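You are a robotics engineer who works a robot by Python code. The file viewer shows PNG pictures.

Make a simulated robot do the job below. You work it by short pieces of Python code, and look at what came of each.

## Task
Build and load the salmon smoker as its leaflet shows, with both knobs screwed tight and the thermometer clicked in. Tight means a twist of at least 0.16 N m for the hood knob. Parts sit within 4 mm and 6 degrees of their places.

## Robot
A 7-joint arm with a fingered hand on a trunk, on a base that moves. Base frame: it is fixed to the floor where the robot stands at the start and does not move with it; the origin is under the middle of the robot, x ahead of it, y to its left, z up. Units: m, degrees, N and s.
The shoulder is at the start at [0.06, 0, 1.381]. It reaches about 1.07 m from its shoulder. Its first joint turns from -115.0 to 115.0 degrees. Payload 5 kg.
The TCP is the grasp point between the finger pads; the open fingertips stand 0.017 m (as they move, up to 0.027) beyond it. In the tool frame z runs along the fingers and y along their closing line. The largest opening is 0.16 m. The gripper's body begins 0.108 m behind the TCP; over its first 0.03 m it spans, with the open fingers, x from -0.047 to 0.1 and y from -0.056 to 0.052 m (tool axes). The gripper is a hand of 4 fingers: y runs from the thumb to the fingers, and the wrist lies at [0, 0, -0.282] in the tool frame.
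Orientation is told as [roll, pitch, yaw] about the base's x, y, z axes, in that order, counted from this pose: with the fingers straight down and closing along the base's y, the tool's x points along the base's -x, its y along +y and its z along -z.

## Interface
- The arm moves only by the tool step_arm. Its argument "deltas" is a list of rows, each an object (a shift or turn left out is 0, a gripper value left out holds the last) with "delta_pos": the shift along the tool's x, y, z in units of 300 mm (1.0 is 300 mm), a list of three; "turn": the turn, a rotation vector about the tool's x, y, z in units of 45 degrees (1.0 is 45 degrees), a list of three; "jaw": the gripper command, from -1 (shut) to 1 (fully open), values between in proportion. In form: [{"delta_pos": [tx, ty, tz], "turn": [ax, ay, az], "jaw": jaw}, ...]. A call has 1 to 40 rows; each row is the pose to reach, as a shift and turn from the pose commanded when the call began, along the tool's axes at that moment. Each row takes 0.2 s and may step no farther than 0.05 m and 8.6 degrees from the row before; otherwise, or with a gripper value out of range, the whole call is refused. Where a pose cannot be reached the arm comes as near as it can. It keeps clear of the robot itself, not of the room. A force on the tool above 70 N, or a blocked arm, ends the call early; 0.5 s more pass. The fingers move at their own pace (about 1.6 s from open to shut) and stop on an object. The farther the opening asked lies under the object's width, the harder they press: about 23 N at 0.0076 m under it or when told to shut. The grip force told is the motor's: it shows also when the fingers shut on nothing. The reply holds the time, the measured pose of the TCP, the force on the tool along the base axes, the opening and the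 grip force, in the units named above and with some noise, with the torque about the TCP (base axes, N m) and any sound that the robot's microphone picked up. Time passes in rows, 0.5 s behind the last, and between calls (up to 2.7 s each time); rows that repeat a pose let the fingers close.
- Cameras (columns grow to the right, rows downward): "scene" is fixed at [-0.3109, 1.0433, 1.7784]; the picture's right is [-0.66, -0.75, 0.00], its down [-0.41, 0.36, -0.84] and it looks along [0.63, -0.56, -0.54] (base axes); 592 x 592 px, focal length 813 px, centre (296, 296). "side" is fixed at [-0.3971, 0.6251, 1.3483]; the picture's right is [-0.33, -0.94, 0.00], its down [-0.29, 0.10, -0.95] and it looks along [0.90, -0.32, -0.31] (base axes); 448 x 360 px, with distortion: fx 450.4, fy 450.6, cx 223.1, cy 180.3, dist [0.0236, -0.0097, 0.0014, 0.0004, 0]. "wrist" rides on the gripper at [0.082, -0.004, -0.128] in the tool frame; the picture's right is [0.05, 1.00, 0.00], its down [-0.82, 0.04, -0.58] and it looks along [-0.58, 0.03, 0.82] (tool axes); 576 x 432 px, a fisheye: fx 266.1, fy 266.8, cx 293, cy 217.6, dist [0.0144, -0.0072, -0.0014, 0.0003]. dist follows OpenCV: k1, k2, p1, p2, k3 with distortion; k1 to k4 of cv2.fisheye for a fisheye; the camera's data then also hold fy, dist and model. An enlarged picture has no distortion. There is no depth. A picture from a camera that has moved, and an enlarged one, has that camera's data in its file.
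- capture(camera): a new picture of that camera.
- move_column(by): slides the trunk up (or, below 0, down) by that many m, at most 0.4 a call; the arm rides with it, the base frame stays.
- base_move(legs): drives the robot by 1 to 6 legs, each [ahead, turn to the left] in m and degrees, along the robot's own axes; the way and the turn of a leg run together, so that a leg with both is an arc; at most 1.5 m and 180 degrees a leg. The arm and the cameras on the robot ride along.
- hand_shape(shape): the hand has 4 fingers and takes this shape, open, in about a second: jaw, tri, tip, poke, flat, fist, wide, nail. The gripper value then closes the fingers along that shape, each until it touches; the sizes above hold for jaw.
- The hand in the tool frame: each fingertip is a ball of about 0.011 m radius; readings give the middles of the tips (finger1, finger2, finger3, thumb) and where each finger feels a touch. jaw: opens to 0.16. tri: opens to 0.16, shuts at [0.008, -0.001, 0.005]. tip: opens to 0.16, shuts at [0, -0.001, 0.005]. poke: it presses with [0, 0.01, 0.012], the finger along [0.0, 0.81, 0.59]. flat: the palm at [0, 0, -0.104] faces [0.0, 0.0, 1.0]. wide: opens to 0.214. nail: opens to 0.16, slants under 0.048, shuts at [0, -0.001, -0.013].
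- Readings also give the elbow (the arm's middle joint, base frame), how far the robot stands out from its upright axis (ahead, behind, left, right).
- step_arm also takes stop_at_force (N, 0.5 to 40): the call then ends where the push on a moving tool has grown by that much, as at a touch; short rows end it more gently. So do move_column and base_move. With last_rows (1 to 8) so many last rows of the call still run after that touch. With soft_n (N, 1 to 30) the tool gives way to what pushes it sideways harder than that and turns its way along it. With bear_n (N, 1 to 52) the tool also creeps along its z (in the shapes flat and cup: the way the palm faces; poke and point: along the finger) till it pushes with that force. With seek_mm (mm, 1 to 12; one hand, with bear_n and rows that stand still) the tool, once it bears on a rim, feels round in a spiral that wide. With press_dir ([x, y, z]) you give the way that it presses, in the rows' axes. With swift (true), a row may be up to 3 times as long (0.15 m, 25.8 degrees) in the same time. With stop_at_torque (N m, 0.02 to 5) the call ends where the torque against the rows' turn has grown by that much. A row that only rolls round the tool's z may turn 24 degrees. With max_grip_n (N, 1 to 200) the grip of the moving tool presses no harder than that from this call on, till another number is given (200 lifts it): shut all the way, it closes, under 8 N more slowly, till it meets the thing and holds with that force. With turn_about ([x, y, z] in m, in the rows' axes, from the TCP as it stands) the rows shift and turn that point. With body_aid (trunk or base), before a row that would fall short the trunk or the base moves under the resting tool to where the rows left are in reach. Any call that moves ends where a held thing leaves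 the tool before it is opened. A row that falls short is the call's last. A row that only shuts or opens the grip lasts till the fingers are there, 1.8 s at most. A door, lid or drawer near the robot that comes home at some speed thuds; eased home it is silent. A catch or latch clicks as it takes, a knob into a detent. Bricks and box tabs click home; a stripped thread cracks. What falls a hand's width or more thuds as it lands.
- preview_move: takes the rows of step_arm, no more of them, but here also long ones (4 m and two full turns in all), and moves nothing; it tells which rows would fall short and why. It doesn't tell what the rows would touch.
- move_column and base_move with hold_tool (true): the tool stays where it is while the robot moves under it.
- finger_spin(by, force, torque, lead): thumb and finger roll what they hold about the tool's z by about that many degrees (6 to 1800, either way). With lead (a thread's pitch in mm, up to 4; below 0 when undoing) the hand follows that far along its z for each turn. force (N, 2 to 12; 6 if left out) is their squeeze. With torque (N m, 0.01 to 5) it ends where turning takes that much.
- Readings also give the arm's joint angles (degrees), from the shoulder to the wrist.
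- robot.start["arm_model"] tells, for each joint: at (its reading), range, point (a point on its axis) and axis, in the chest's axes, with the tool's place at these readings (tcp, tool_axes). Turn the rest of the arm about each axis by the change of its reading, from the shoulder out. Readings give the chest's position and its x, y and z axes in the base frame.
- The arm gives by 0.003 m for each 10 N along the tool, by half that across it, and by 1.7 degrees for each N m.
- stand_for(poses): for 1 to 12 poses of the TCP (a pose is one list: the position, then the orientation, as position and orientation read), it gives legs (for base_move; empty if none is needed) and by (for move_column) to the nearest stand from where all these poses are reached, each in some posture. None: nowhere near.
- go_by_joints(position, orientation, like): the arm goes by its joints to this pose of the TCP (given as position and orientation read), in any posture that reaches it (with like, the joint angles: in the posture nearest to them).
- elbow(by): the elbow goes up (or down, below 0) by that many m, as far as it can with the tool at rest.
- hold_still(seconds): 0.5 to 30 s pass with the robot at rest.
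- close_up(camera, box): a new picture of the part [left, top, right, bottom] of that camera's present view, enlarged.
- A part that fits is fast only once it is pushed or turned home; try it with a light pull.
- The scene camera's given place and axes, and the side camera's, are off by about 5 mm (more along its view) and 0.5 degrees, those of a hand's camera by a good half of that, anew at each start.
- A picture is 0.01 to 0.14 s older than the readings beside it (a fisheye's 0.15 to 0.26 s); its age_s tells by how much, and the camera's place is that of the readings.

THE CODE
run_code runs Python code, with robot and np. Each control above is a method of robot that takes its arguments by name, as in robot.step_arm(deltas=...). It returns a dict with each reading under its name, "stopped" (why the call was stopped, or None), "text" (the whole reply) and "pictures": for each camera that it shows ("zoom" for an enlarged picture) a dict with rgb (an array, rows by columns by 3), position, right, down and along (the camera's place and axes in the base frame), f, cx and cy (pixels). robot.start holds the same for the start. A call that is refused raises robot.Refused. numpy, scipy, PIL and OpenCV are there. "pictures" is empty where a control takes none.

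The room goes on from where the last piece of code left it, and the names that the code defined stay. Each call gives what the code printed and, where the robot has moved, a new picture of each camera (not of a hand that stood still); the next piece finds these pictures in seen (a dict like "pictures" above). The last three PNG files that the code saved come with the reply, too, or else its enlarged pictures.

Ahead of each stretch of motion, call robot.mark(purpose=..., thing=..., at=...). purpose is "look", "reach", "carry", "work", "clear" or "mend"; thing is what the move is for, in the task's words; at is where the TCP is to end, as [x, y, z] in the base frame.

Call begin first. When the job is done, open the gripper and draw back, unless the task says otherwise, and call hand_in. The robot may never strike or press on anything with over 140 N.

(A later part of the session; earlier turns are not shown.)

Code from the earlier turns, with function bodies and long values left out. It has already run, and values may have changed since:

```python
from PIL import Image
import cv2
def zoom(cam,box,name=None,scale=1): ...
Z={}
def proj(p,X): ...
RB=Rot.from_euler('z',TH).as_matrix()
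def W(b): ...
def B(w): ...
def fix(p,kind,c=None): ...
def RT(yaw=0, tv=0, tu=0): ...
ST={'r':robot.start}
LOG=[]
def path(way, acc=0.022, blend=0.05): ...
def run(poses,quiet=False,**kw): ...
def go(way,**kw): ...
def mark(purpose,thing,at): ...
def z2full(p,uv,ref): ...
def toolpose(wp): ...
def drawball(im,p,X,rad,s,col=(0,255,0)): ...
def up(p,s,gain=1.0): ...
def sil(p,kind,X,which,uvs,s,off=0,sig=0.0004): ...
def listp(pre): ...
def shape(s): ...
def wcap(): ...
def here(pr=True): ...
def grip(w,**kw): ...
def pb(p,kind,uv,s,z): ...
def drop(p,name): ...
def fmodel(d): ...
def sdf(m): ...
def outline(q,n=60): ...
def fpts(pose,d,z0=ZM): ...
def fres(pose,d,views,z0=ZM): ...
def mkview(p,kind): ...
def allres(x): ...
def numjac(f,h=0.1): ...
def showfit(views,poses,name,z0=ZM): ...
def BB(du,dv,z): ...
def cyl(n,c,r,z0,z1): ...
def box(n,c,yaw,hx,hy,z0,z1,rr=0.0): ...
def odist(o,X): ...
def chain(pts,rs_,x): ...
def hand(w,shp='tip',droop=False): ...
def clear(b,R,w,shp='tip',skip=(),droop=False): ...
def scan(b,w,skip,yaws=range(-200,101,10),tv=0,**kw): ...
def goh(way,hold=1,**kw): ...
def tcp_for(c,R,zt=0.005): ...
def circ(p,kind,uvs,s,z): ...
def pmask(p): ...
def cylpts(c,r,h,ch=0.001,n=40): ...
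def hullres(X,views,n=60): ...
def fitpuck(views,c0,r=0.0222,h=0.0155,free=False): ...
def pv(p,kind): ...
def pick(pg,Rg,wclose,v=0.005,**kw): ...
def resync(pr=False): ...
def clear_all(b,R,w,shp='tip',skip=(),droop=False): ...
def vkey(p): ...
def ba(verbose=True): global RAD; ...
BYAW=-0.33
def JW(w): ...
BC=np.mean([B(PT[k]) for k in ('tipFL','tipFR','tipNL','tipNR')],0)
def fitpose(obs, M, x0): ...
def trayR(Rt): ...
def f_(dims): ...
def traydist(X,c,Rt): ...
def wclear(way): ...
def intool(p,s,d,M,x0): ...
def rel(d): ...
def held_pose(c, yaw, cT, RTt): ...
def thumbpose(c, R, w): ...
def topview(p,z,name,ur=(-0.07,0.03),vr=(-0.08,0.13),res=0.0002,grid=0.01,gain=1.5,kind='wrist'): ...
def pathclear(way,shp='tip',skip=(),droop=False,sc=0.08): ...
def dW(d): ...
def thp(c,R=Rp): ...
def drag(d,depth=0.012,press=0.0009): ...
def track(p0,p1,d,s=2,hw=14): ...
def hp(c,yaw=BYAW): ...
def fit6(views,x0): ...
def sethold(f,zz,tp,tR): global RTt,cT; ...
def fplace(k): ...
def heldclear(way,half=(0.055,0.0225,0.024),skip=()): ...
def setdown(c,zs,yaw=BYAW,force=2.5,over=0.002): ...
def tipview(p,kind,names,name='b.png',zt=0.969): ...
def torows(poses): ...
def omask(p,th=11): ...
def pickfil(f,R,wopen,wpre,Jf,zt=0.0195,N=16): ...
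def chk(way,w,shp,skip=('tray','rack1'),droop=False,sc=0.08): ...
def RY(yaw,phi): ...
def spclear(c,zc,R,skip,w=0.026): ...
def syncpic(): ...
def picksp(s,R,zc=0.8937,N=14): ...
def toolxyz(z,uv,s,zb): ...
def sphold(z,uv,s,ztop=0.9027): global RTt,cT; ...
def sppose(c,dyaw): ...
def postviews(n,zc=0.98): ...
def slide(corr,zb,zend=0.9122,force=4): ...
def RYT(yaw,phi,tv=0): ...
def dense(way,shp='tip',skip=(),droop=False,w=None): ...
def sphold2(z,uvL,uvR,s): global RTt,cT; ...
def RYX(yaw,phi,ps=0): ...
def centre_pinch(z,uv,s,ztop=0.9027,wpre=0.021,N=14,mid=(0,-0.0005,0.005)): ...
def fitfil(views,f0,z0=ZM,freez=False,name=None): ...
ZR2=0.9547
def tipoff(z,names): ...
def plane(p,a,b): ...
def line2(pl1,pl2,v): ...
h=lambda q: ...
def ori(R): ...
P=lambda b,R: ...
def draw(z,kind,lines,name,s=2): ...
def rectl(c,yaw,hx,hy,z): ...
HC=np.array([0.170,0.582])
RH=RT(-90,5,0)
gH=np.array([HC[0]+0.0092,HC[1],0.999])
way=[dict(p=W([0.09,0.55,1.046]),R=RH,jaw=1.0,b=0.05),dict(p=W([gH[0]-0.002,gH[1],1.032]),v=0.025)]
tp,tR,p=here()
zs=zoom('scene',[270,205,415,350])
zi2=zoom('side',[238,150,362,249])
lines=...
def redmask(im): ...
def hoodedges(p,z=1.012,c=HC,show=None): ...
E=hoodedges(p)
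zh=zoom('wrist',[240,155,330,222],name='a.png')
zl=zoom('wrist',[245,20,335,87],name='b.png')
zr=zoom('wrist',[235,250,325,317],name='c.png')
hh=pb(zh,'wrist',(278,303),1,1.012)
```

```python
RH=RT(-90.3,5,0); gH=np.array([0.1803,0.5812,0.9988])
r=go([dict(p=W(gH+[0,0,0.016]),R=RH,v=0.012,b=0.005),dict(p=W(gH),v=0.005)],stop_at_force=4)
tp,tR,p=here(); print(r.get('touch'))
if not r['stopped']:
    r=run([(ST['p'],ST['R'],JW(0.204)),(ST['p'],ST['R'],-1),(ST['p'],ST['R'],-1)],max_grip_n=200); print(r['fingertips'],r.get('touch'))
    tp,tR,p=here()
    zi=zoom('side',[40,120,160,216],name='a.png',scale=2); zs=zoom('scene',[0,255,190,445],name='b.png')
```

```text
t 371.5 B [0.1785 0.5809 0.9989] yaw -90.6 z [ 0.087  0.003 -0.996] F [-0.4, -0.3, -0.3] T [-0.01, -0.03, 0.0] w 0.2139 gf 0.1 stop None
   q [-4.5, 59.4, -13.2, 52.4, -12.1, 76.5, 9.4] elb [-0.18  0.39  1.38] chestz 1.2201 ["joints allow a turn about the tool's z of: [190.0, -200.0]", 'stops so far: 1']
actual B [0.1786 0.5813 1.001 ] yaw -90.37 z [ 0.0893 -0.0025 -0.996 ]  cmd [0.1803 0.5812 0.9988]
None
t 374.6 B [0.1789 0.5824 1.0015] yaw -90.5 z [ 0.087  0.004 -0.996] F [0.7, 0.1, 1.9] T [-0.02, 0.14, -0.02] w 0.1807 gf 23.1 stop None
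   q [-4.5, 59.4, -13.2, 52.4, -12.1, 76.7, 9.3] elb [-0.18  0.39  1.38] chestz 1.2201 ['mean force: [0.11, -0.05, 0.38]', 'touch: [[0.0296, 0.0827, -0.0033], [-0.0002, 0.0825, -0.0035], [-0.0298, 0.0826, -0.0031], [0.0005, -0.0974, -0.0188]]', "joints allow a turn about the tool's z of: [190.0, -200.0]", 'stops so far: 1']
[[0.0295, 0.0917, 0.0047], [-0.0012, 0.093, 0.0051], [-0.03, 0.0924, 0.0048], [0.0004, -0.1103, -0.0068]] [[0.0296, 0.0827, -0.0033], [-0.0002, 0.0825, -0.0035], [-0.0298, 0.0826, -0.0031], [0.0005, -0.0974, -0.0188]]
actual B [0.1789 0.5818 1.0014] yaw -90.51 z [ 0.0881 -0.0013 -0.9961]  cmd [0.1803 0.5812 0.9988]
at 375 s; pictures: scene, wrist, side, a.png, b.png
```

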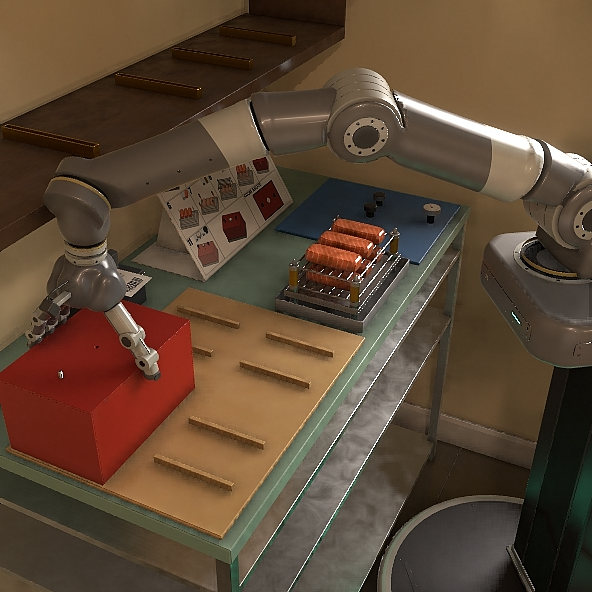

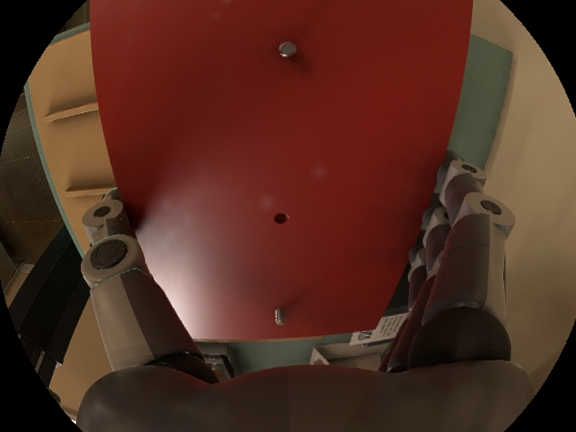

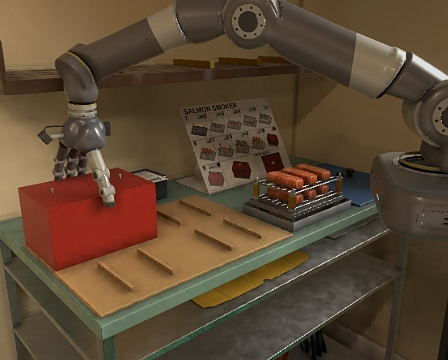

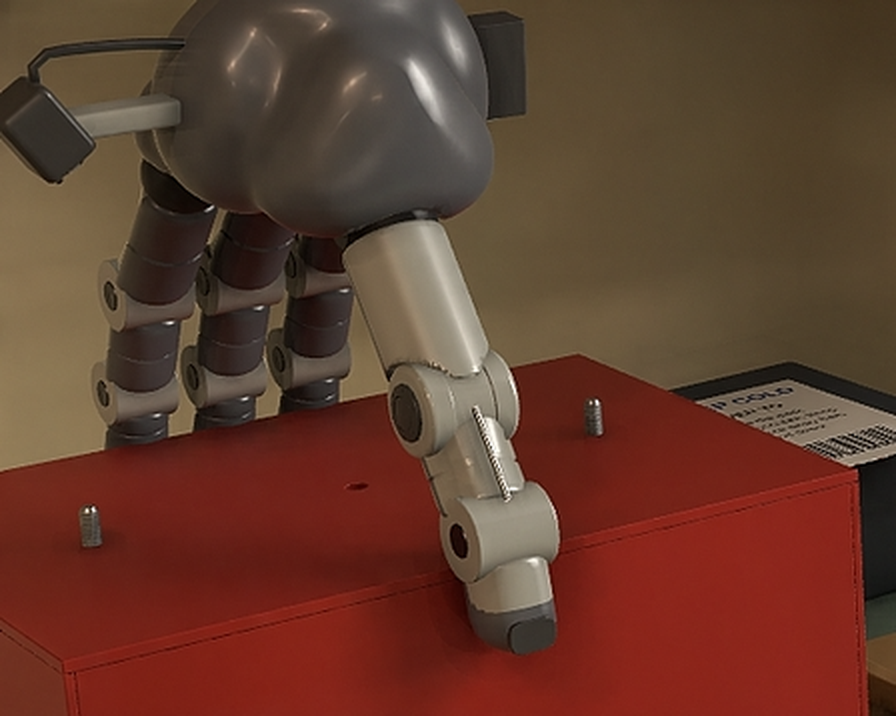

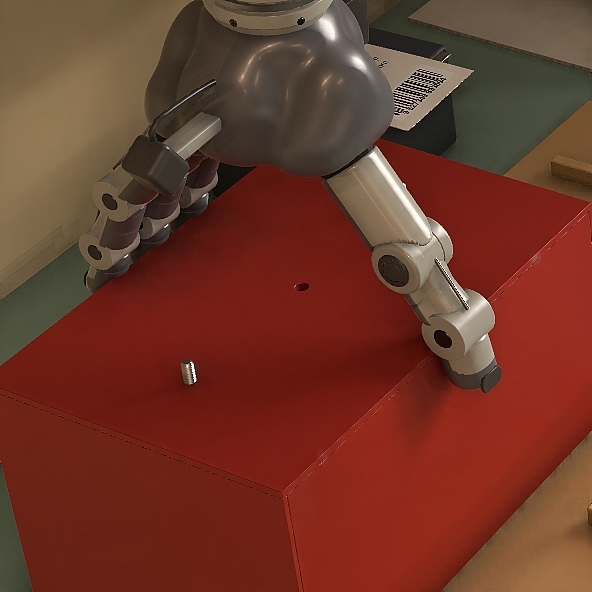

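```python
p0h=p; tp0,tR0=tp,tR
Z['hg_h']=zoom('wrist',[235,185,325,252]); Z['hg_l']=zoom('wrist',[243,15,333,82]); Z['hg_r']=zoom('wrist',[235,285,325,352])
sethold([0.1708,0.5816,-0.3],0.868,tp,tR)
resync()
mark('carry','hood',hp([BC[0],BC[1],0.864])['p'])
r=goh([dict(**hp([0.166,0.5816,0.890],-0.3),v=0.01)],2)
print(r['fingertips'],r.get('touch'))
tp,tR,p=here()
Z['hg_h2']=zoom('wrist',[235,185,325,252]); Z['hg_l2']=zoom('wrist',[243,15,333,82]); Z['hg_r2']=zoom('wrist',[235,285,325,352])
Image.fromarray(np.vstack([np.hstack([Z[k+s]['rgb'][140:440,140:440] for k in('hg_l','hg_h','hg_r')]) for s in('','2')])).save('a.png')
zi=zoom('side',[5,150,175,286],name='b.png',scale=2)
```

```text
in tool [-0.0002 -0.0198  0.1321]
t 376.1 B [0.1728 0.5814 1.0261] yaw -90.6 z [ 0.092  0.001 -0.996] F [-4.2, -1.8, 4.3] T [-0.03, -0.07, 0.01] w 0.1393 gf 22.6 stop None
   q [-5.1, 56.8, -13.6, 53.7, -12.8, 77.9, 9.1] elb [-0.18  0.38  1.4 ] chestz 1.2213 ['mean force: [-3.26, -1.43, 4.34]', 'touch: [-, [-0.0022, 0.0704, 0.02], [-0.0314, 0.0707, 0.0201], [-0.0001, -0.0673, 0.0095]]', "joints allow a turn about the tool's z of: [190.0, -190.0]", 'stops so far: 1']
[[0.0297, 0.065, 0.0087], [-0.0001, 0.0663, 0.0094], [-0.0306, 0.066, 0.0094], [-0.0009, -0.0786, 0.0092]] [None, [-0.0022, 0.0704, 0.02], [-0.0314, 0.0707, 0.0201], [-0.0001, -0.0673, 0.0095]]
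actual B [0.1718 0.5823 1.0262] yaw -90.55 z [ 0.0926 -0.0029 -0.9957]  cmd [0.1741 0.5818 1.0234]
at 376 s; pictures: scene, wrist, side, a.png, b.png
```

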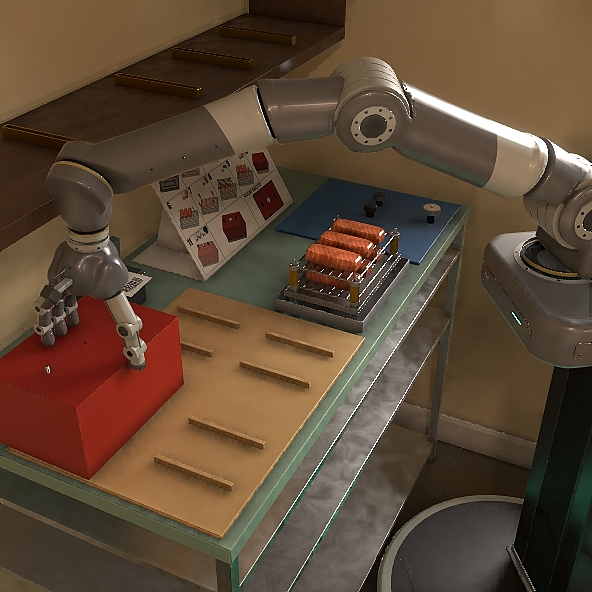

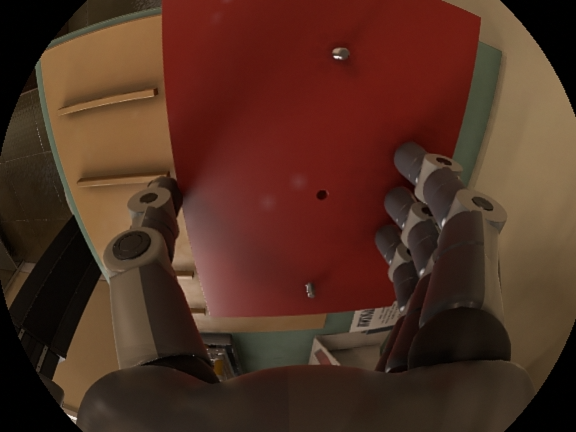

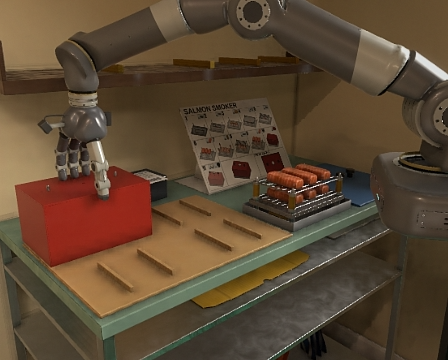

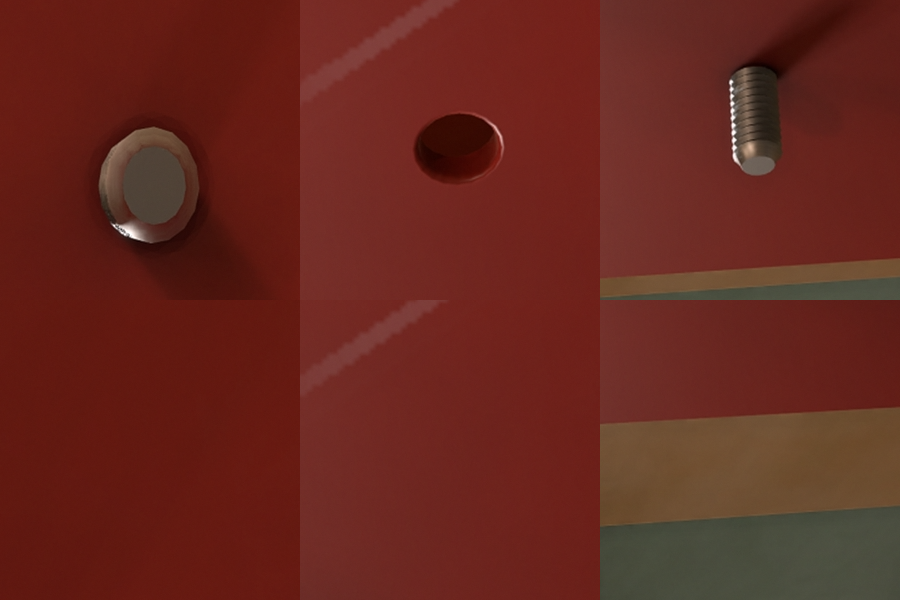

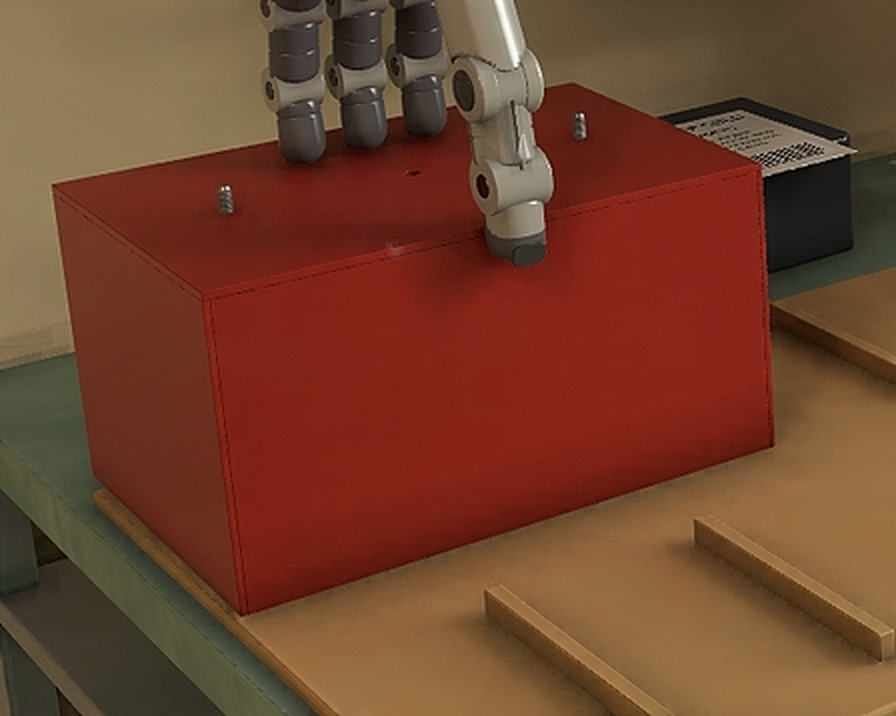

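```python
zs=zoom('scene',[0,280,215,495],name='a.png',scale=2)
hs=fix(zs,'scene'); hi=fix(zi,'side')
for nm,b in (('NLt',(205,292)),('NRt',(759,166)),('FLt',(52,185)),('FRt',(574,83)),('NLb',(245,614)),('NRb',(774,445)),('FLb',(95,474))):
    print(nm,pb(zi,'side',b,2,1.012 if nm[-1]=='t' else 0.868))
r=robot.capture(camera='wrist'); print(r['text'][:600])
```

```text
NLt [0.106  0.7113 1.012 ]
NRt [0.098  0.4572 1.012 ]
FLt [0.2844 0.7101 1.012 ]
FRt [0.279  0.4513 1.012 ]
NLb [0.1086 0.7105 0.868 ]
NRb [0.1035 0.4528 0.868 ]
FLb [0.2877 0.7086 0.868 ]
taken
at 376 s; pictures: a.png
```

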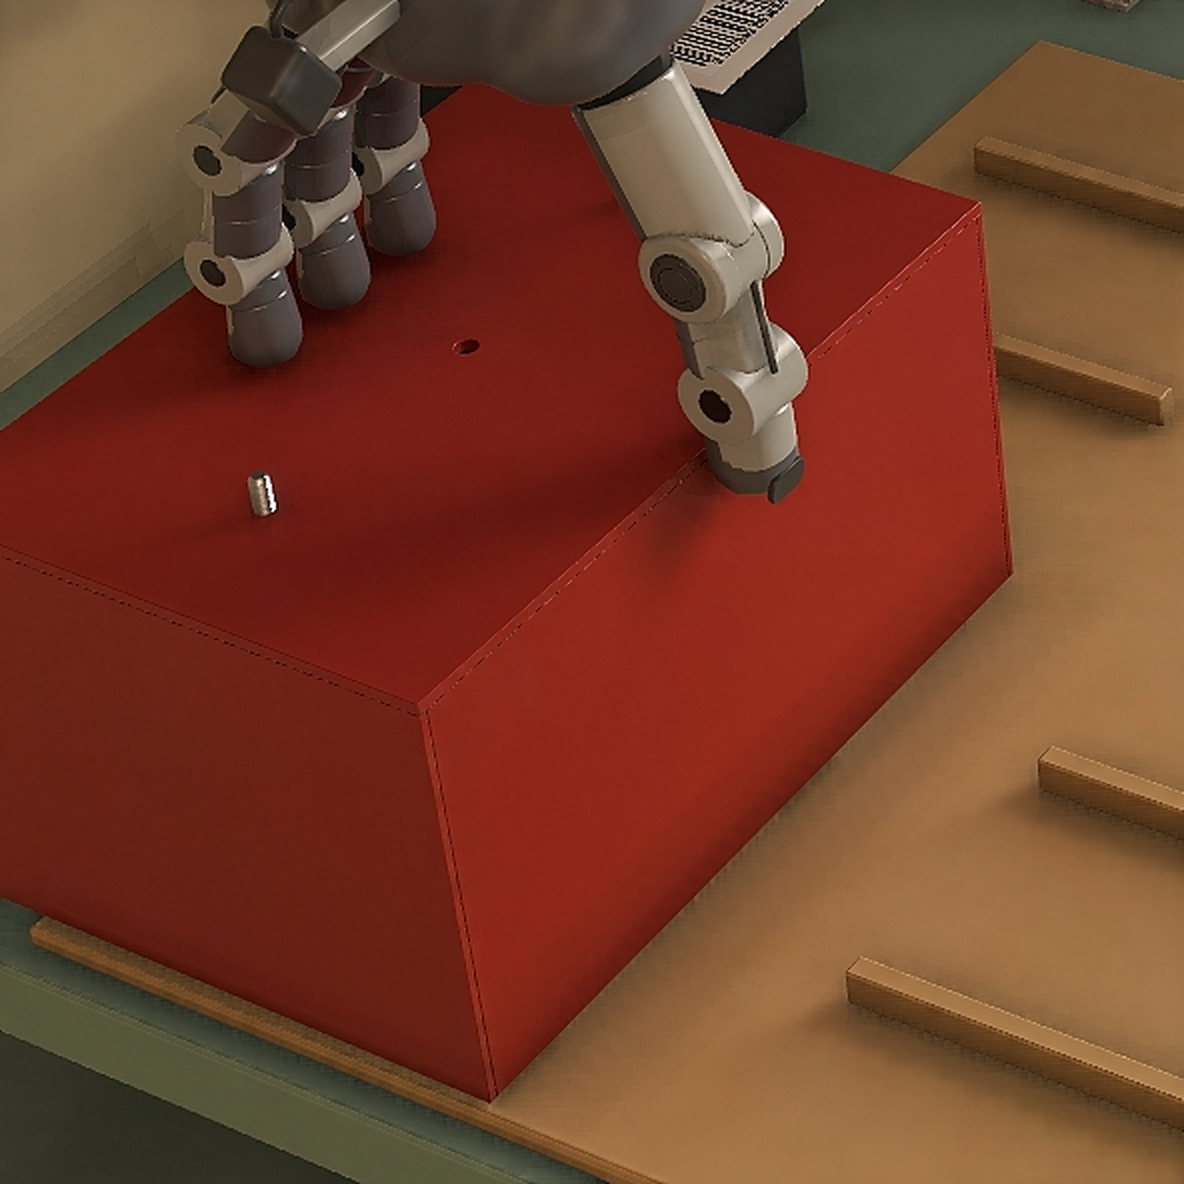

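```python
resync(); b0=B(ST['p'])
mark('mend','hood',W([0.187,0.582,1.008]))
ps=[(W(b0+[0,0,0.004]),ST['R'],JW(0.14)),(W(b0+[0,0,0.005]),ST['R'],JW(0.17))]
ST0=dict(ST); ST['p'],ST['jaw']=ps[-1][0],1.0
ps+=path([dict(p=W([0.181,0.582,1.026]),R=RT(-91,6,0),v=0.005,b=0.004),dict(p=W([0.188,0.582,1.010]),R=RT(-91.2,7,0),v=0.005)])
ST.update(ST0); print(len(ps))
r=run(ps+[ps[-1]])
tp,tR,p=here(); print(r['fingertips'],r.get('touch'))
E=hoodedges(p,c=np.array([0.194,0.582]))
for k,v in E.items(): print(k,np.round(v,4).tolist())
zi=zoom('side',[0,10,225,190],name='a.png',scale=2)
```

```text
8
t 378.4 B [0.1894 0.5808 1.0042] yaw -91.0 z [ 0.118  0.003 -0.993] F [-0.5, -0.2, -0.5] T [0.04, 0.0, -0.03] w 0.2135 gf 0.0 stop None
   q [-4.4, 59.5, -13.7, 51.9, -12.1, 75.2, 10.3] elb [-0.18  0.39  1.38] chestz 1.2198 ["joints allow a turn about the tool's z of: [190.0, -200.0]", 'stops so far: 1']
actual B [0.19   0.5802 1.0048] yaw -90.93 z [ 0.1184 -0.0001 -0.993 ]  cmd [0.188 0.582 1.01 ]
[[0.0296, 0.1184, -0.0102], [0.0003, 0.1164, -0.0116], [-0.0293, 0.1187, -0.0102], [-0.0001, -0.119, -0.0156]] None
N [[0.1108, 0.482], [0.1099, 0.522], [0.1112, 0.602]]
F [[0.291, 0.462], [0.2911, 0.482], [0.2911, 0.502], [0.2912, 0.522], [0.2913, 0.542], [0.2912, 0.562]]
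R [[0.154, 0.4516], [0.174, 0.4512], [0.194, 0.4515], [0.214, 0.4511], [0.234, 0.4514], [0.254, 0.4513], [0.274, 0.4512]]
L []
at 378 s; pictures: scene, wrist, side, a.png
```

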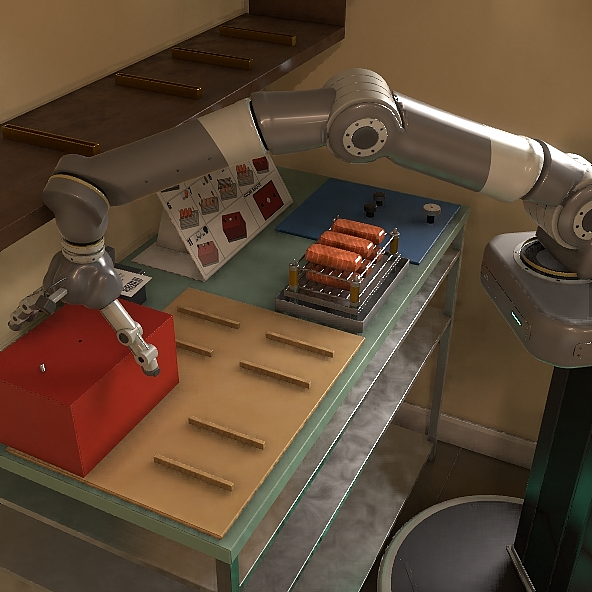

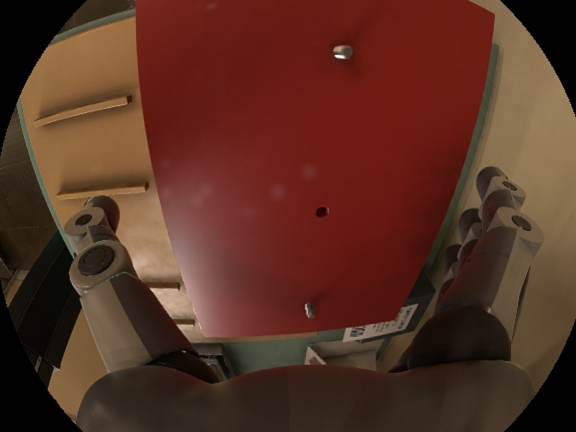

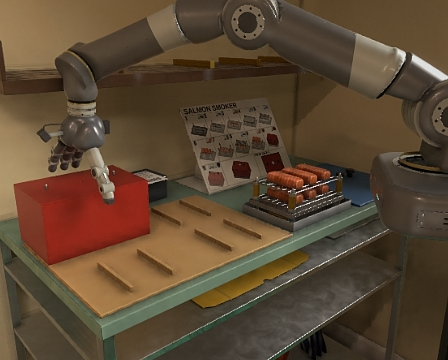

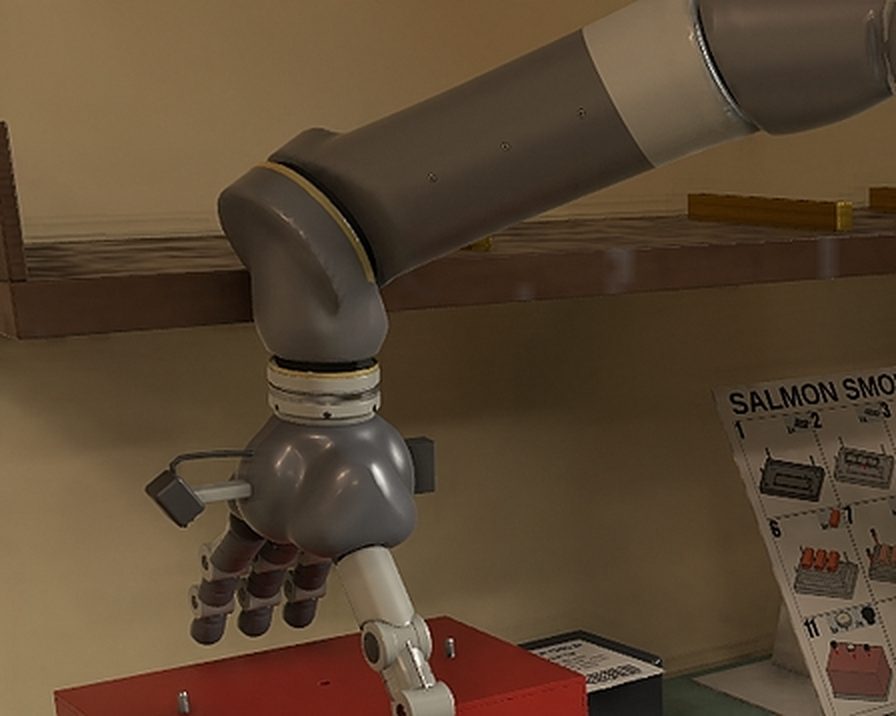

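```python
FB=np.array([0,0.118,-0.011])
def byball(b,R): return dict(p=W(b)-R@FB,R=R)
resync()
mark('mend','hood',byball([0.2405,0.580,1.001],RT(-90.2))['p'])
r=go([dict(**byball([0.3065,0.580,1.016],RT(-90.2,8,0)),v=0.006,b=0.003),dict(**byball([0.3055,0.580,1.002],RT(-90.2,8,0)),v=0.004)],stop_at_force=5)
tp,tR,p=here(); print(B(tp+tR@FB),r.get('touch'))
if not r['stopped']:
    r=go([dict(**byball([0.275,0.580,1.002],RT(-90.2,4,0)),v=0.005)],stop_at_force=15)
    tp,tR,p=here(); print(B(tp+tR@FB),r.get('touch'))
    zi=zoom('side',[5,150,175,286],name='b.png',scale=2)
```

```text
t 380.6 B [0.1921 0.581  0.9811] yaw -90.2 z [ 0.15  -0.002 -0.989] F [1.8, 0.9, 0.6] T [0.04, -0.04, 0.03] w 0.2139 gf 0.2 stop stopped in row 7: the force on the tool changed by as much as was asked; the commanded pose now lies on the row's line, as far along as the tool got
   q [-5.1, 60.0, -13.7, 54.6, -11.2, 69.7, 12.2] elb [-0.17  0.39  1.38] chestz 1.2198 ['touch: [[0.0303, 0.1063, -0.0152], [-0.0002, 0.1056, -0.0149], [-0.0299, 0.1065, -0.0151], -]', "joints allow a turn about the tool's z of: [190.0, -200.0]", 'stops so far: 1', "stopped in row 7: the force on the tool changed by as much as was asked; the commanded pose now lies on the row's line, as far along as the tool got"]
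actual B [0.1915 0.5807 0.9806] yaw -90.14 z [ 0.1458 -0.0043 -0.9893]  cmd [0.1921 0.581  0.9811]
[0.3067 0.5804 1.0087] [[0.0303, 0.1063, -0.0152], [-0.0002, 0.1056, -0.0149], [-0.0299, 0.1065, -0.0151], None]
at 381 s; pictures: scene, wrist, side
```

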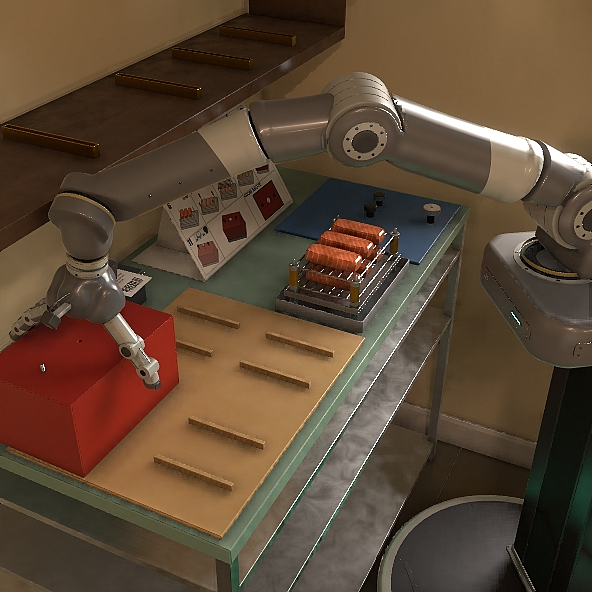

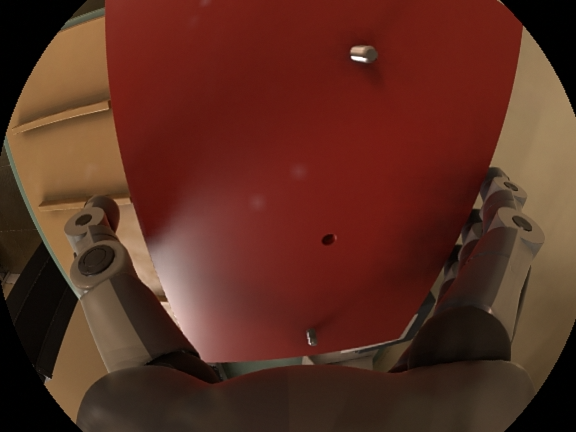

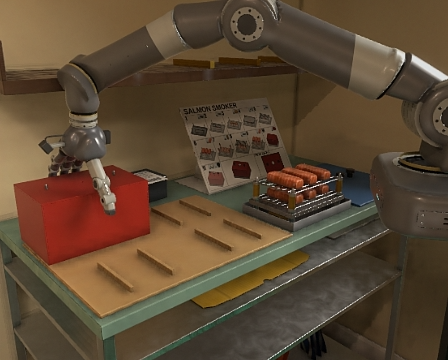

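```python
r=go([dict(**byball([0.292,0.580,1.004],RT(-90.2,6,0)),v=0.005,b=0.004),dict(**byball([0.270,0.580,1.002],RT(-90.2,3,0)),v=0.005)],stop_at_force=20)
tp,tR,p=here(); print(B(tp+tR@FB),r.get('touch'),r['fingertips'],RB.T@np.array(r['contact_force']))
zi=zoom('side',[5,150,175,286],name='b.png',scale=2)
```

```text
t 382.8 B [0.1513 0.5802 0.9852] yaw -90.2 z [ 0.051  0.002 -0.999] F [2.4, 1.0, 2.8] T [0.09, -0.2, -0.02] w 0.2136 gf 0.1 stop None
   q [-5.2, 57.5, -12.2, 58.2, -10.9, 73.9, 10.1] elb [-0.18  0.39  1.39] chestz 1.2198 ['touch: [[0.0302, 0.1035, -0.0218], [0.0002, 0.1024, -0.0216], -, -]', "joints allow a turn about the tool's z of: [200.0, -200.0]", 'stops so far: 1']
actual B [0.1536 0.5809 0.9851] yaw -90.07 z [ 0.0512 -0.0011 -0.9987]  cmd [0.1527 0.5804 0.9848]
[0.2708 0.5807 1.0021] [[0.0302, 0.1035, -0.0218], [0.0002, 0.1024, -0.0216], None, None] [[0.0298, 0.1183, -0.0126], [-0.0003, 0.1188, -0.0109], [-0.0301, 0.1204, -0.0124], [-0.0001, -0.119, -0.0156]] [2.6    0.0009 2.8   ]
at 383 s; pictures: scene, wrist, side, b.png
```

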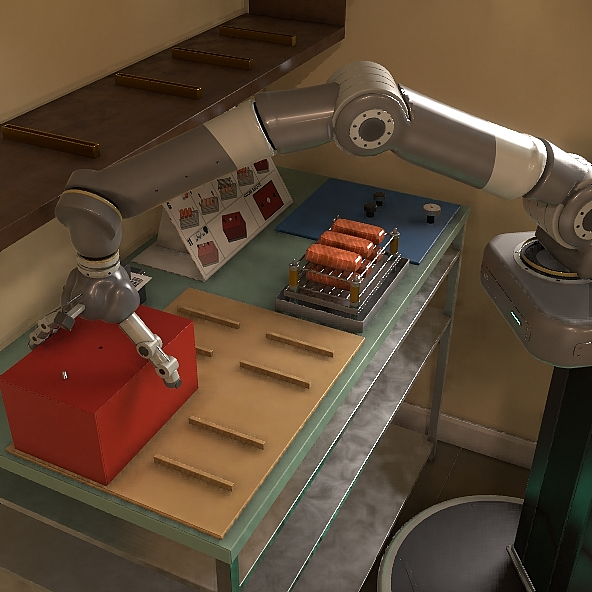

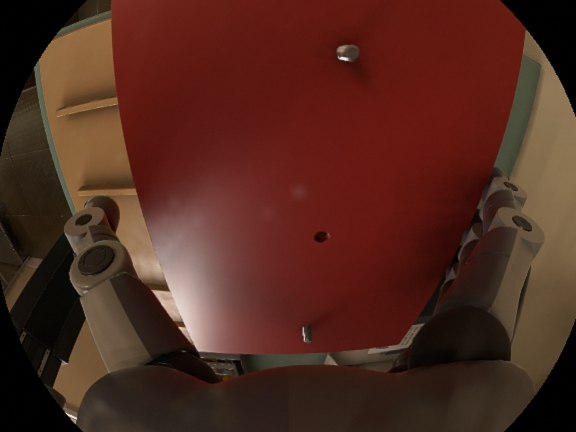

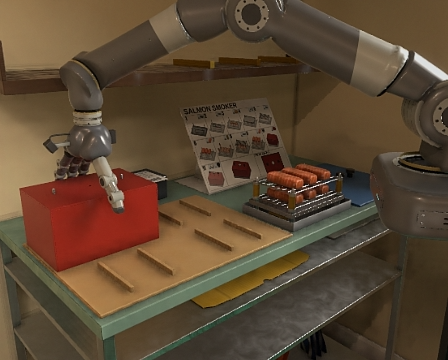

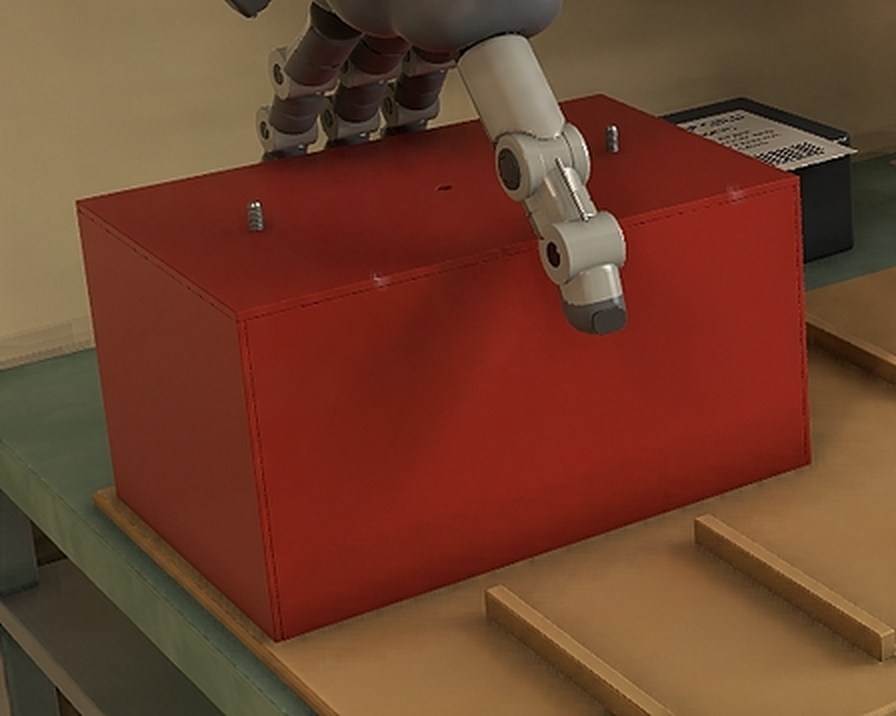

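```python
r=go([dict(**byball([0.2465,0.580,1.001],RT(-90.2,0,0)),v=0.005)],stop_at_force=6)
tp,tR,p=here(); print(B(tp+tR@FB),r.get('touch'),r['fingertips'],RB.T@np.array(r['contact_force']))
E=hoodedges(p,c=np.array([0.142,0.580]))
for k,v in E.items(): print(k,np.round(v,4).tolist())
zh=zoom('wrist',[270,195,360,262],name='a.png'); zl=zoom('wrist',[285,15,375,82],name='b.png'); zr=zoom('wrist',[255,295,345,362],name='c.png')
```

```text
t 384.3 B [0.1269 0.5813 0.9913] yaw -90.2 z [-0.005  0.002 -1.   ] F [1.5, 0.5, 0.0] T [0.02, -0.08, -0.05] w 0.2138 gf 0.2 stop None
   q [-5.5, 55.7, -11.5, 60.7, -10.9, 76.6, 9.1] elb [-0.19  0.39  1.41] chestz 1.2198 ['touch: [[0.03, 0.1037, -0.0223], [0.0, 0.1028, -0.0218], [-0.0304, 0.1023, -0.0221], -]', "joints allow a turn about the tool's z of: [230.0, -200.0]", 'stops so far: 1']
actual B [0.1264 0.5809 0.9906] yaw -90.17 z [-0.0075 -0.0041 -1.    ]  cmd [0.1285 0.5804 0.99  ]
[0.2445 0.5806 1.0007] [[0.03, 0.1037, -0.0223], [0.0, 0.1028, -0.0218], [-0.0304, 0.1023, -0.0221], None] [[0.0297, 0.1193, -0.0122], [0.0006, 0.1185, -0.0125], [-0.03, 0.1177, -0.0117], [-0.0001, -0.119, -0.0156]] [ 1.577  -0.1148  0.    ]
N [[0.0487, 0.46], [0.0492, 0.5], [0.0495, 0.54], [0.0502, 0.58], [0.0505, 0.6], [0.0508, 0.62], [0.051, 0.64], [0.0511, 0.66], [0.0513, 0.68]]
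F [[0.2281, 0.46], [0.23, 0.48], [0.2301, 0.5], [0.2302, 0.52], [0.2312, 0.54], [0.2341, 0.56], [0.2285, 0.58], [0.2284, 0.6], [0.2296, 0.62], [0.2288, 0.64], [0.229, 0.66], [0.229, 0.68], [0.229, 0.7]]
R [[0.082, 0.4477], [0.102, 0.4471], [0.122, 0.4495], [0.142, 0.4506], [0.162, 0.4504], [0.182, 0.451], [0.202, 0.4506], [0.222, 0.4515]]
L []
at 384 s; pictures: scene, wrist, side, a.png, b.png, c.png
```

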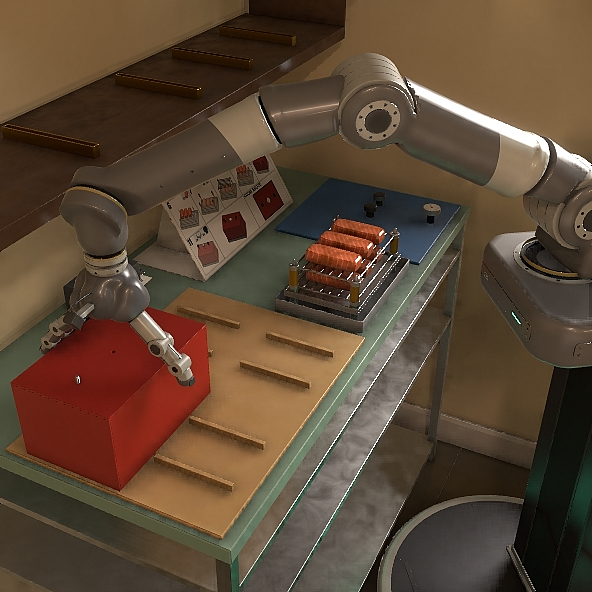

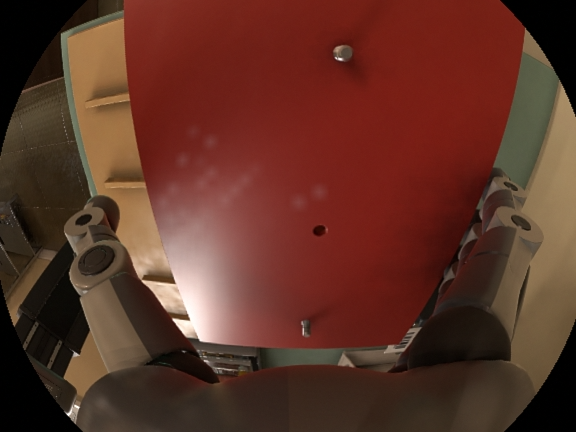

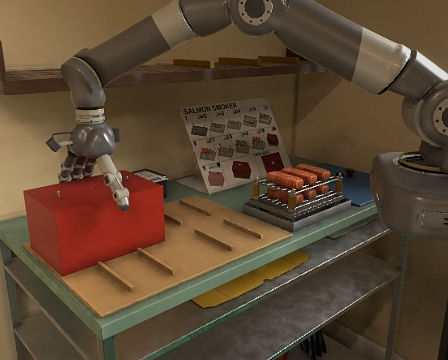

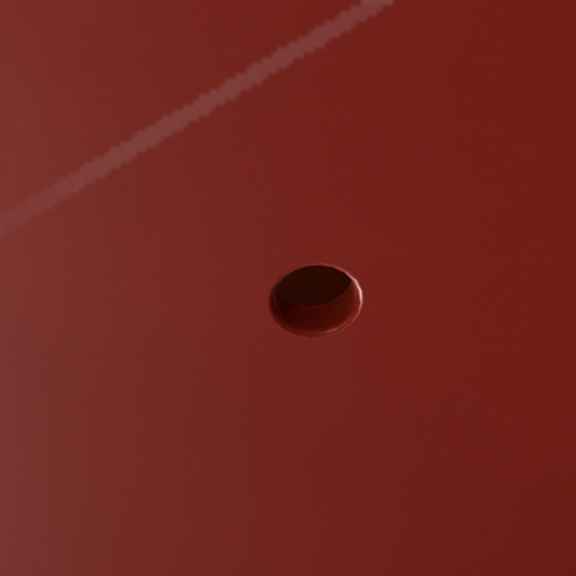

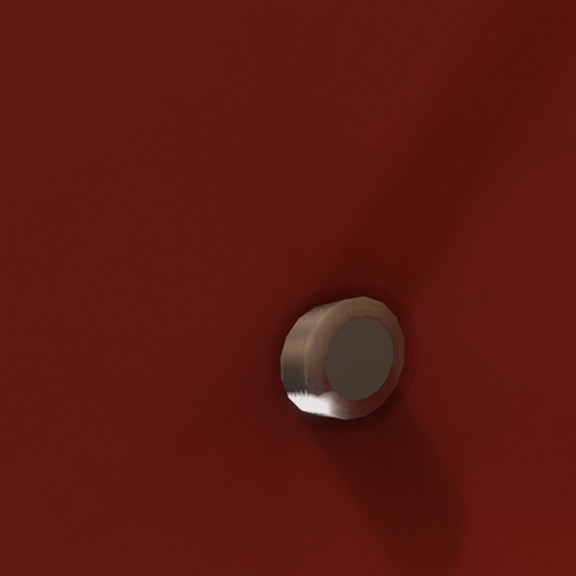

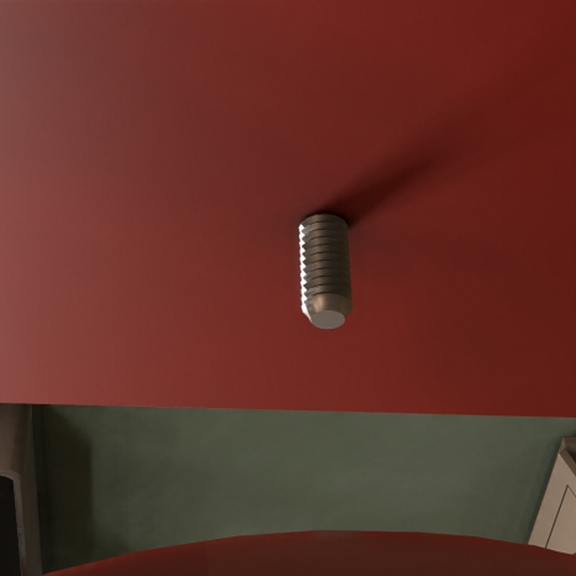

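```python
hh=pb(zh,'wrist',(315,301),1,1.012); sl_=pb(zl,'wrist',(360,359),1,1.024); sr_=pb(zr,'wrist',(327,320),1,1.024); print(hh,sl_,sr_)
HY=-np.degrees(np.arctan2(sl_[0]-sr_[0],sl_[1]-sr_[1])); print(HY)
RH=RT(-90+HY,2,0); gH=np.array([hh[0]+0.008,hh[1],0.9985])
mark('reach','hood',W(gH))
resync()
r=goh([dict(p=W(gH),R=RH,v=0.01)],1); tp,tR,p=here(); print(r.get('touch'))
r=run([(ST['p'],ST['R'],JW(0.204)),(ST['p'],ST['R'],-1),(ST['p'],ST['R'],-1)],max_grip_n=200); print(r['fingertips'])
tp,tR,p=here()
def tz(r): return [None if t is None else round(t[2]*1000,1) for t in (r.get('touch') or [None]*4)]
t0=tz(r); print(t0)
mark('carry','hood',W([BC[0],BC[1],0.995]))
pg=ST['p'].copy()
for k in range(1,5):
    r=run([(pg+[0,0,0.0025*k],ST['R'],-1)],quiet=True); t1=tz(r)
    print(r['clock'],np.round(B(np.array(r['position'])),4),np.round(RB.T@np.array(r['contact_force']),1),np.round(RB.T@np.array(r['ft_torque']),2),r['gripper_force'],t1,r['fingertips'][1],r['fingertips'][3],r['stopped'])
    if None in t1 or max(a-b for a,b in zip(t1,t0))>4: break
zi=zoom('side',[5,150,175,286],name='b.png',scale=2)
```

```text
[0.14  0.58  1.012] [0.1407 0.665  1.024 ] [0.1396 0.4942 1.024 ]
-0.35125091660090785
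t 385.5 B [0.1482 0.58   0.9977] yaw -90.3 z [ 0.035  0.002 -0.999] F [0.2, 0.5, 0.0] T [-0.01, 0.01, -0.01] w 0.2125 gf 0.1 stop None
   q [-5.1, 56.6, -12.1, 57.9, -11.5, 76.5, 9.1] elb [-0.18  0.39  1.4 ] chestz 1.2198 ["joints allow a turn about the tool's z of: [200.0, -200.0]", 'stops so far: 1']
actual B [0.148  0.5797 0.9978] yaw -90.34 z [ 0.0334 -0.0024 -0.9994]  cmd [0.148  0.58   0.9985]
None
t 388.2 B [0.1504 0.5786 1.    ] yaw -90.3 z [ 0.035  0.002 -0.999] F [2.9, 1.4, 2.8] T [-0.08, 0.13, -0.03] w 0.1819 gf 23.1 stop None
   q [-5.0, 56.6, -12.2, 57.6, -11.5, 76.8, 8.9] elb [-0.18  0.39  1.4 ] chestz 1.2198 ['mean force: [0.8, 0.32, 0.66]', 'touch: [[0.0302, 0.0788, -0.0089], [0.0, 0.0792, -0.0089], [-0.03, 0.0789, -0.0085], [0.0004, -0.1019, -0.0155]]', "joints allow a turn about the tool's z of: [200.0, -200.0]", 'stops so far: 1']
[[0.0301, 0.0897, 0.006], [0.0003, 0.0881, 0.005], [-0.0303, 0.0892, 0.0065], [-0.0002, -0.1121, -0.0107]]
actual B [0.149  0.5801 0.9993] yaw -90.22 z [ 0.0312 -0.     -0.9995]  cmd [0.148  0.58   0.9985]
[-8.9, -8.9, -8.5, -15.5]
388.6 [0.1504 0.5786 1.0002] [ 2.9 -0.5  0.7] [-0.03  0.11  0.  ] 22.8 [-8.8, -8.7, -9.2, -14.9] [0.0002, 0.0888, 0.0074] [-0.0002, -0.1121, -0.0107] None
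389.2 [0.1474 0.5798 1.0006] [ 3.2 -0.6 -2.5] [0.02 0.18 0.  ] 22.5 [-7.8, -9.2, -8.8, -13.9] [0.0002, 0.0888, 0.0074] [-0.0002, -0.1121, -0.0107] None
389.7 [0.1475 0.5791 1.0028] [-0.2 -0.8 -4.6] [ 0.01  0.25 -0.01] 23.1 [-8.6, -7.7, -8.5, -12.0] [0.0001, 0.0881, 0.007] [-0.0002, -0.1121, -0.0107] None
390.2 [0.1476 0.5792 1.0065] [-0.7 -0.9 -5.4] [-0.01  0.27  0.01] 23.0 [-6.6, -7.5, -6.7, -10.0] [0.0, 0.0872, 0.0071] [-0.0002, -0.1121, -0.0107] None
at 390 s; pictures: scene, wrist, side, b.png
```

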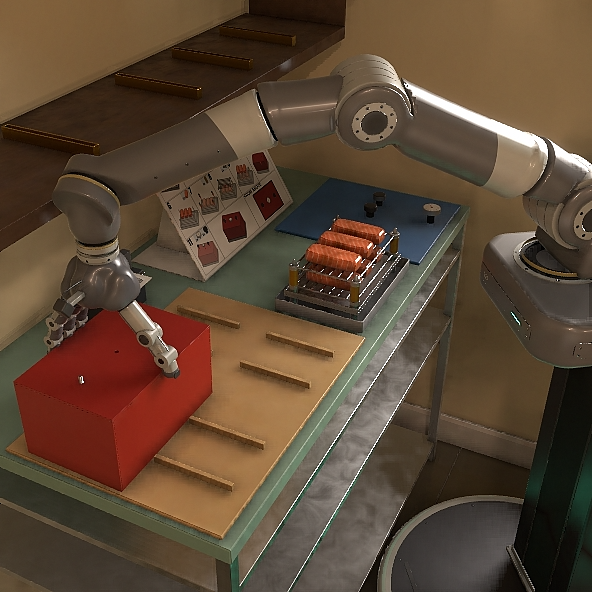

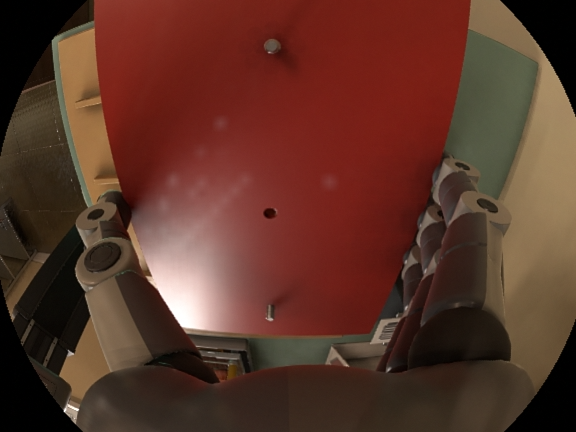

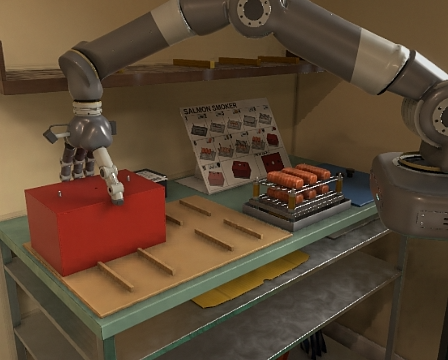

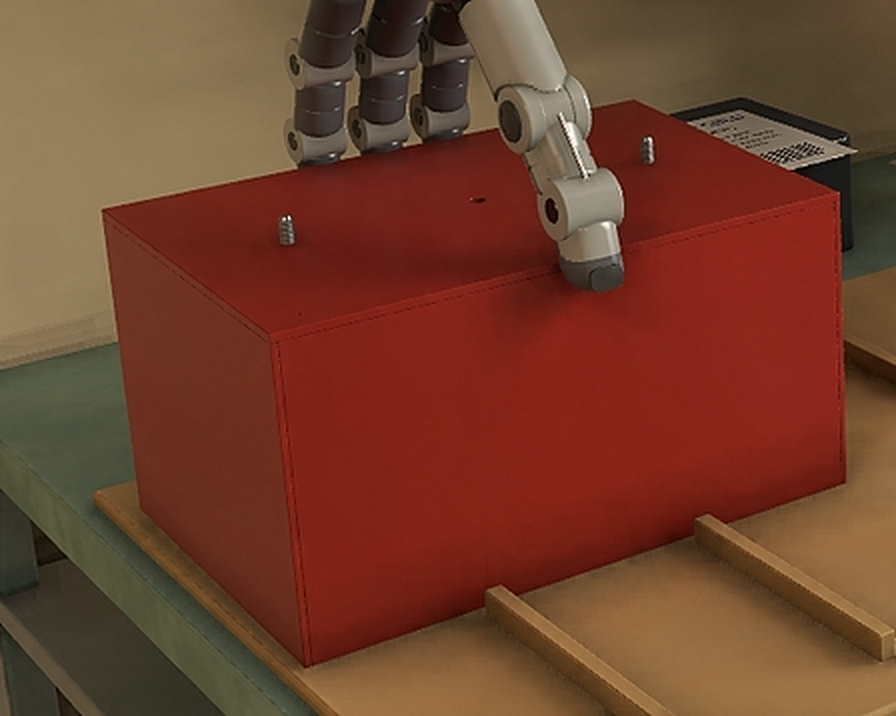

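```python
zs=zoom('scene',[5,290,220,505],name='a.png',scale=2)
zt=zoom('scene',[120,300,200,380],name='c.png')
for nm,b in (('NLt',(273,333)),('NRt',(838,192)),('FLt',(104,210)),('FRt',(633,100)),('NLb',(306,666)),('NRb',(846,483)),('FLb',(140,513))):
    print(nm,pb(zi,'side',b,2,1.012 if nm[-1]=='t' else 0.868))
for r_ in LOG[-6:]: print(r_['clock'],r_['fingertips'],r_.get('touch'))
```

```text
NLt [0.046  0.7091 1.012 ]
NRt [0.0428 0.4518 1.012 ]
FLt [0.2339 0.7052 1.012 ]
FRt [0.2315 0.4447 1.012 ]
NLb [0.0507 0.7096 0.868 ]
NRb [0.0457 0.4514 0.868 ]
FLb [0.2324 0.7081 0.868 ]
385.5 [[0.0303, 0.1166, -0.0114], [0.0, 0.1176, -0.0103], [-0.0296, 0.1168, -0.011], [-0.0001, -0.119, -0.0156]] None
388.2 [[0.0301, 0.0897, 0.006], [0.0003, 0.0881, 0.005], [-0.0303, 0.0892, 0.0065], [-0.0002, -0.1121, -0.0107]] [[0.0302, 0.0788, -0.0089], [0.0, 0.0792, -0.0089], [-0.03, 0.0789, -0.0085], [0.0004, -0.1019, -0.0155]]
388.6 [[0.0301, 0.0897, 0.006], [0.0002, 0.0888, 0.0074], [-0.0297, 0.0883, 0.0072], [-0.0002, -0.1121, -0.0107]] [[0.0301, 0.0797, -0.0088], [0.0002, 0.0787, -0.0087], [-0.0298, 0.0786, -0.0092], [0.0002, -0.1006, -0.0149]]
389.2 [[0.0306, 0.0883, 0.0074], [0.0002, 0.0888, 0.0074], [-0.0297, 0.0883, 0.0072], [-0.0002, -0.1121, -0.0107]] [[0.0294, 0.0788, -0.0078], [0.0, 0.0787, -0.0092], [-0.0296, 0.0781, -0.0088], [-0.0003, -0.1016, -0.0139]]
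389.7 [[0.0306, 0.0883, 0.0074], [0.0001, 0.0881, 0.007], [-0.0297, 0.0883, 0.0072], [-0.0002, -0.1121, -0.0107]] [[0.0295, 0.0781, -0.0086], [0.0001, 0.0772, -0.0077], [-0.0296, 0.0774, -0.0085], [-0.0008, -0.1022, -0.012]]
390.2 [[0.0296, 0.0872, 0.0065], [0.0, 0.0872, 0.0071], [-0.0299, 0.0862, 0.0069], [-0.0002, -0.1121, -0.0107]] [[0.0297, 0.0771, -0.0066], [-0.0007, 0.0777, -0.0075], [-0.0299, 0.0773, -0.0067], [0.0001, -0.1032, -0.01]]
at 390 s; pictures: a.png, c.png
```

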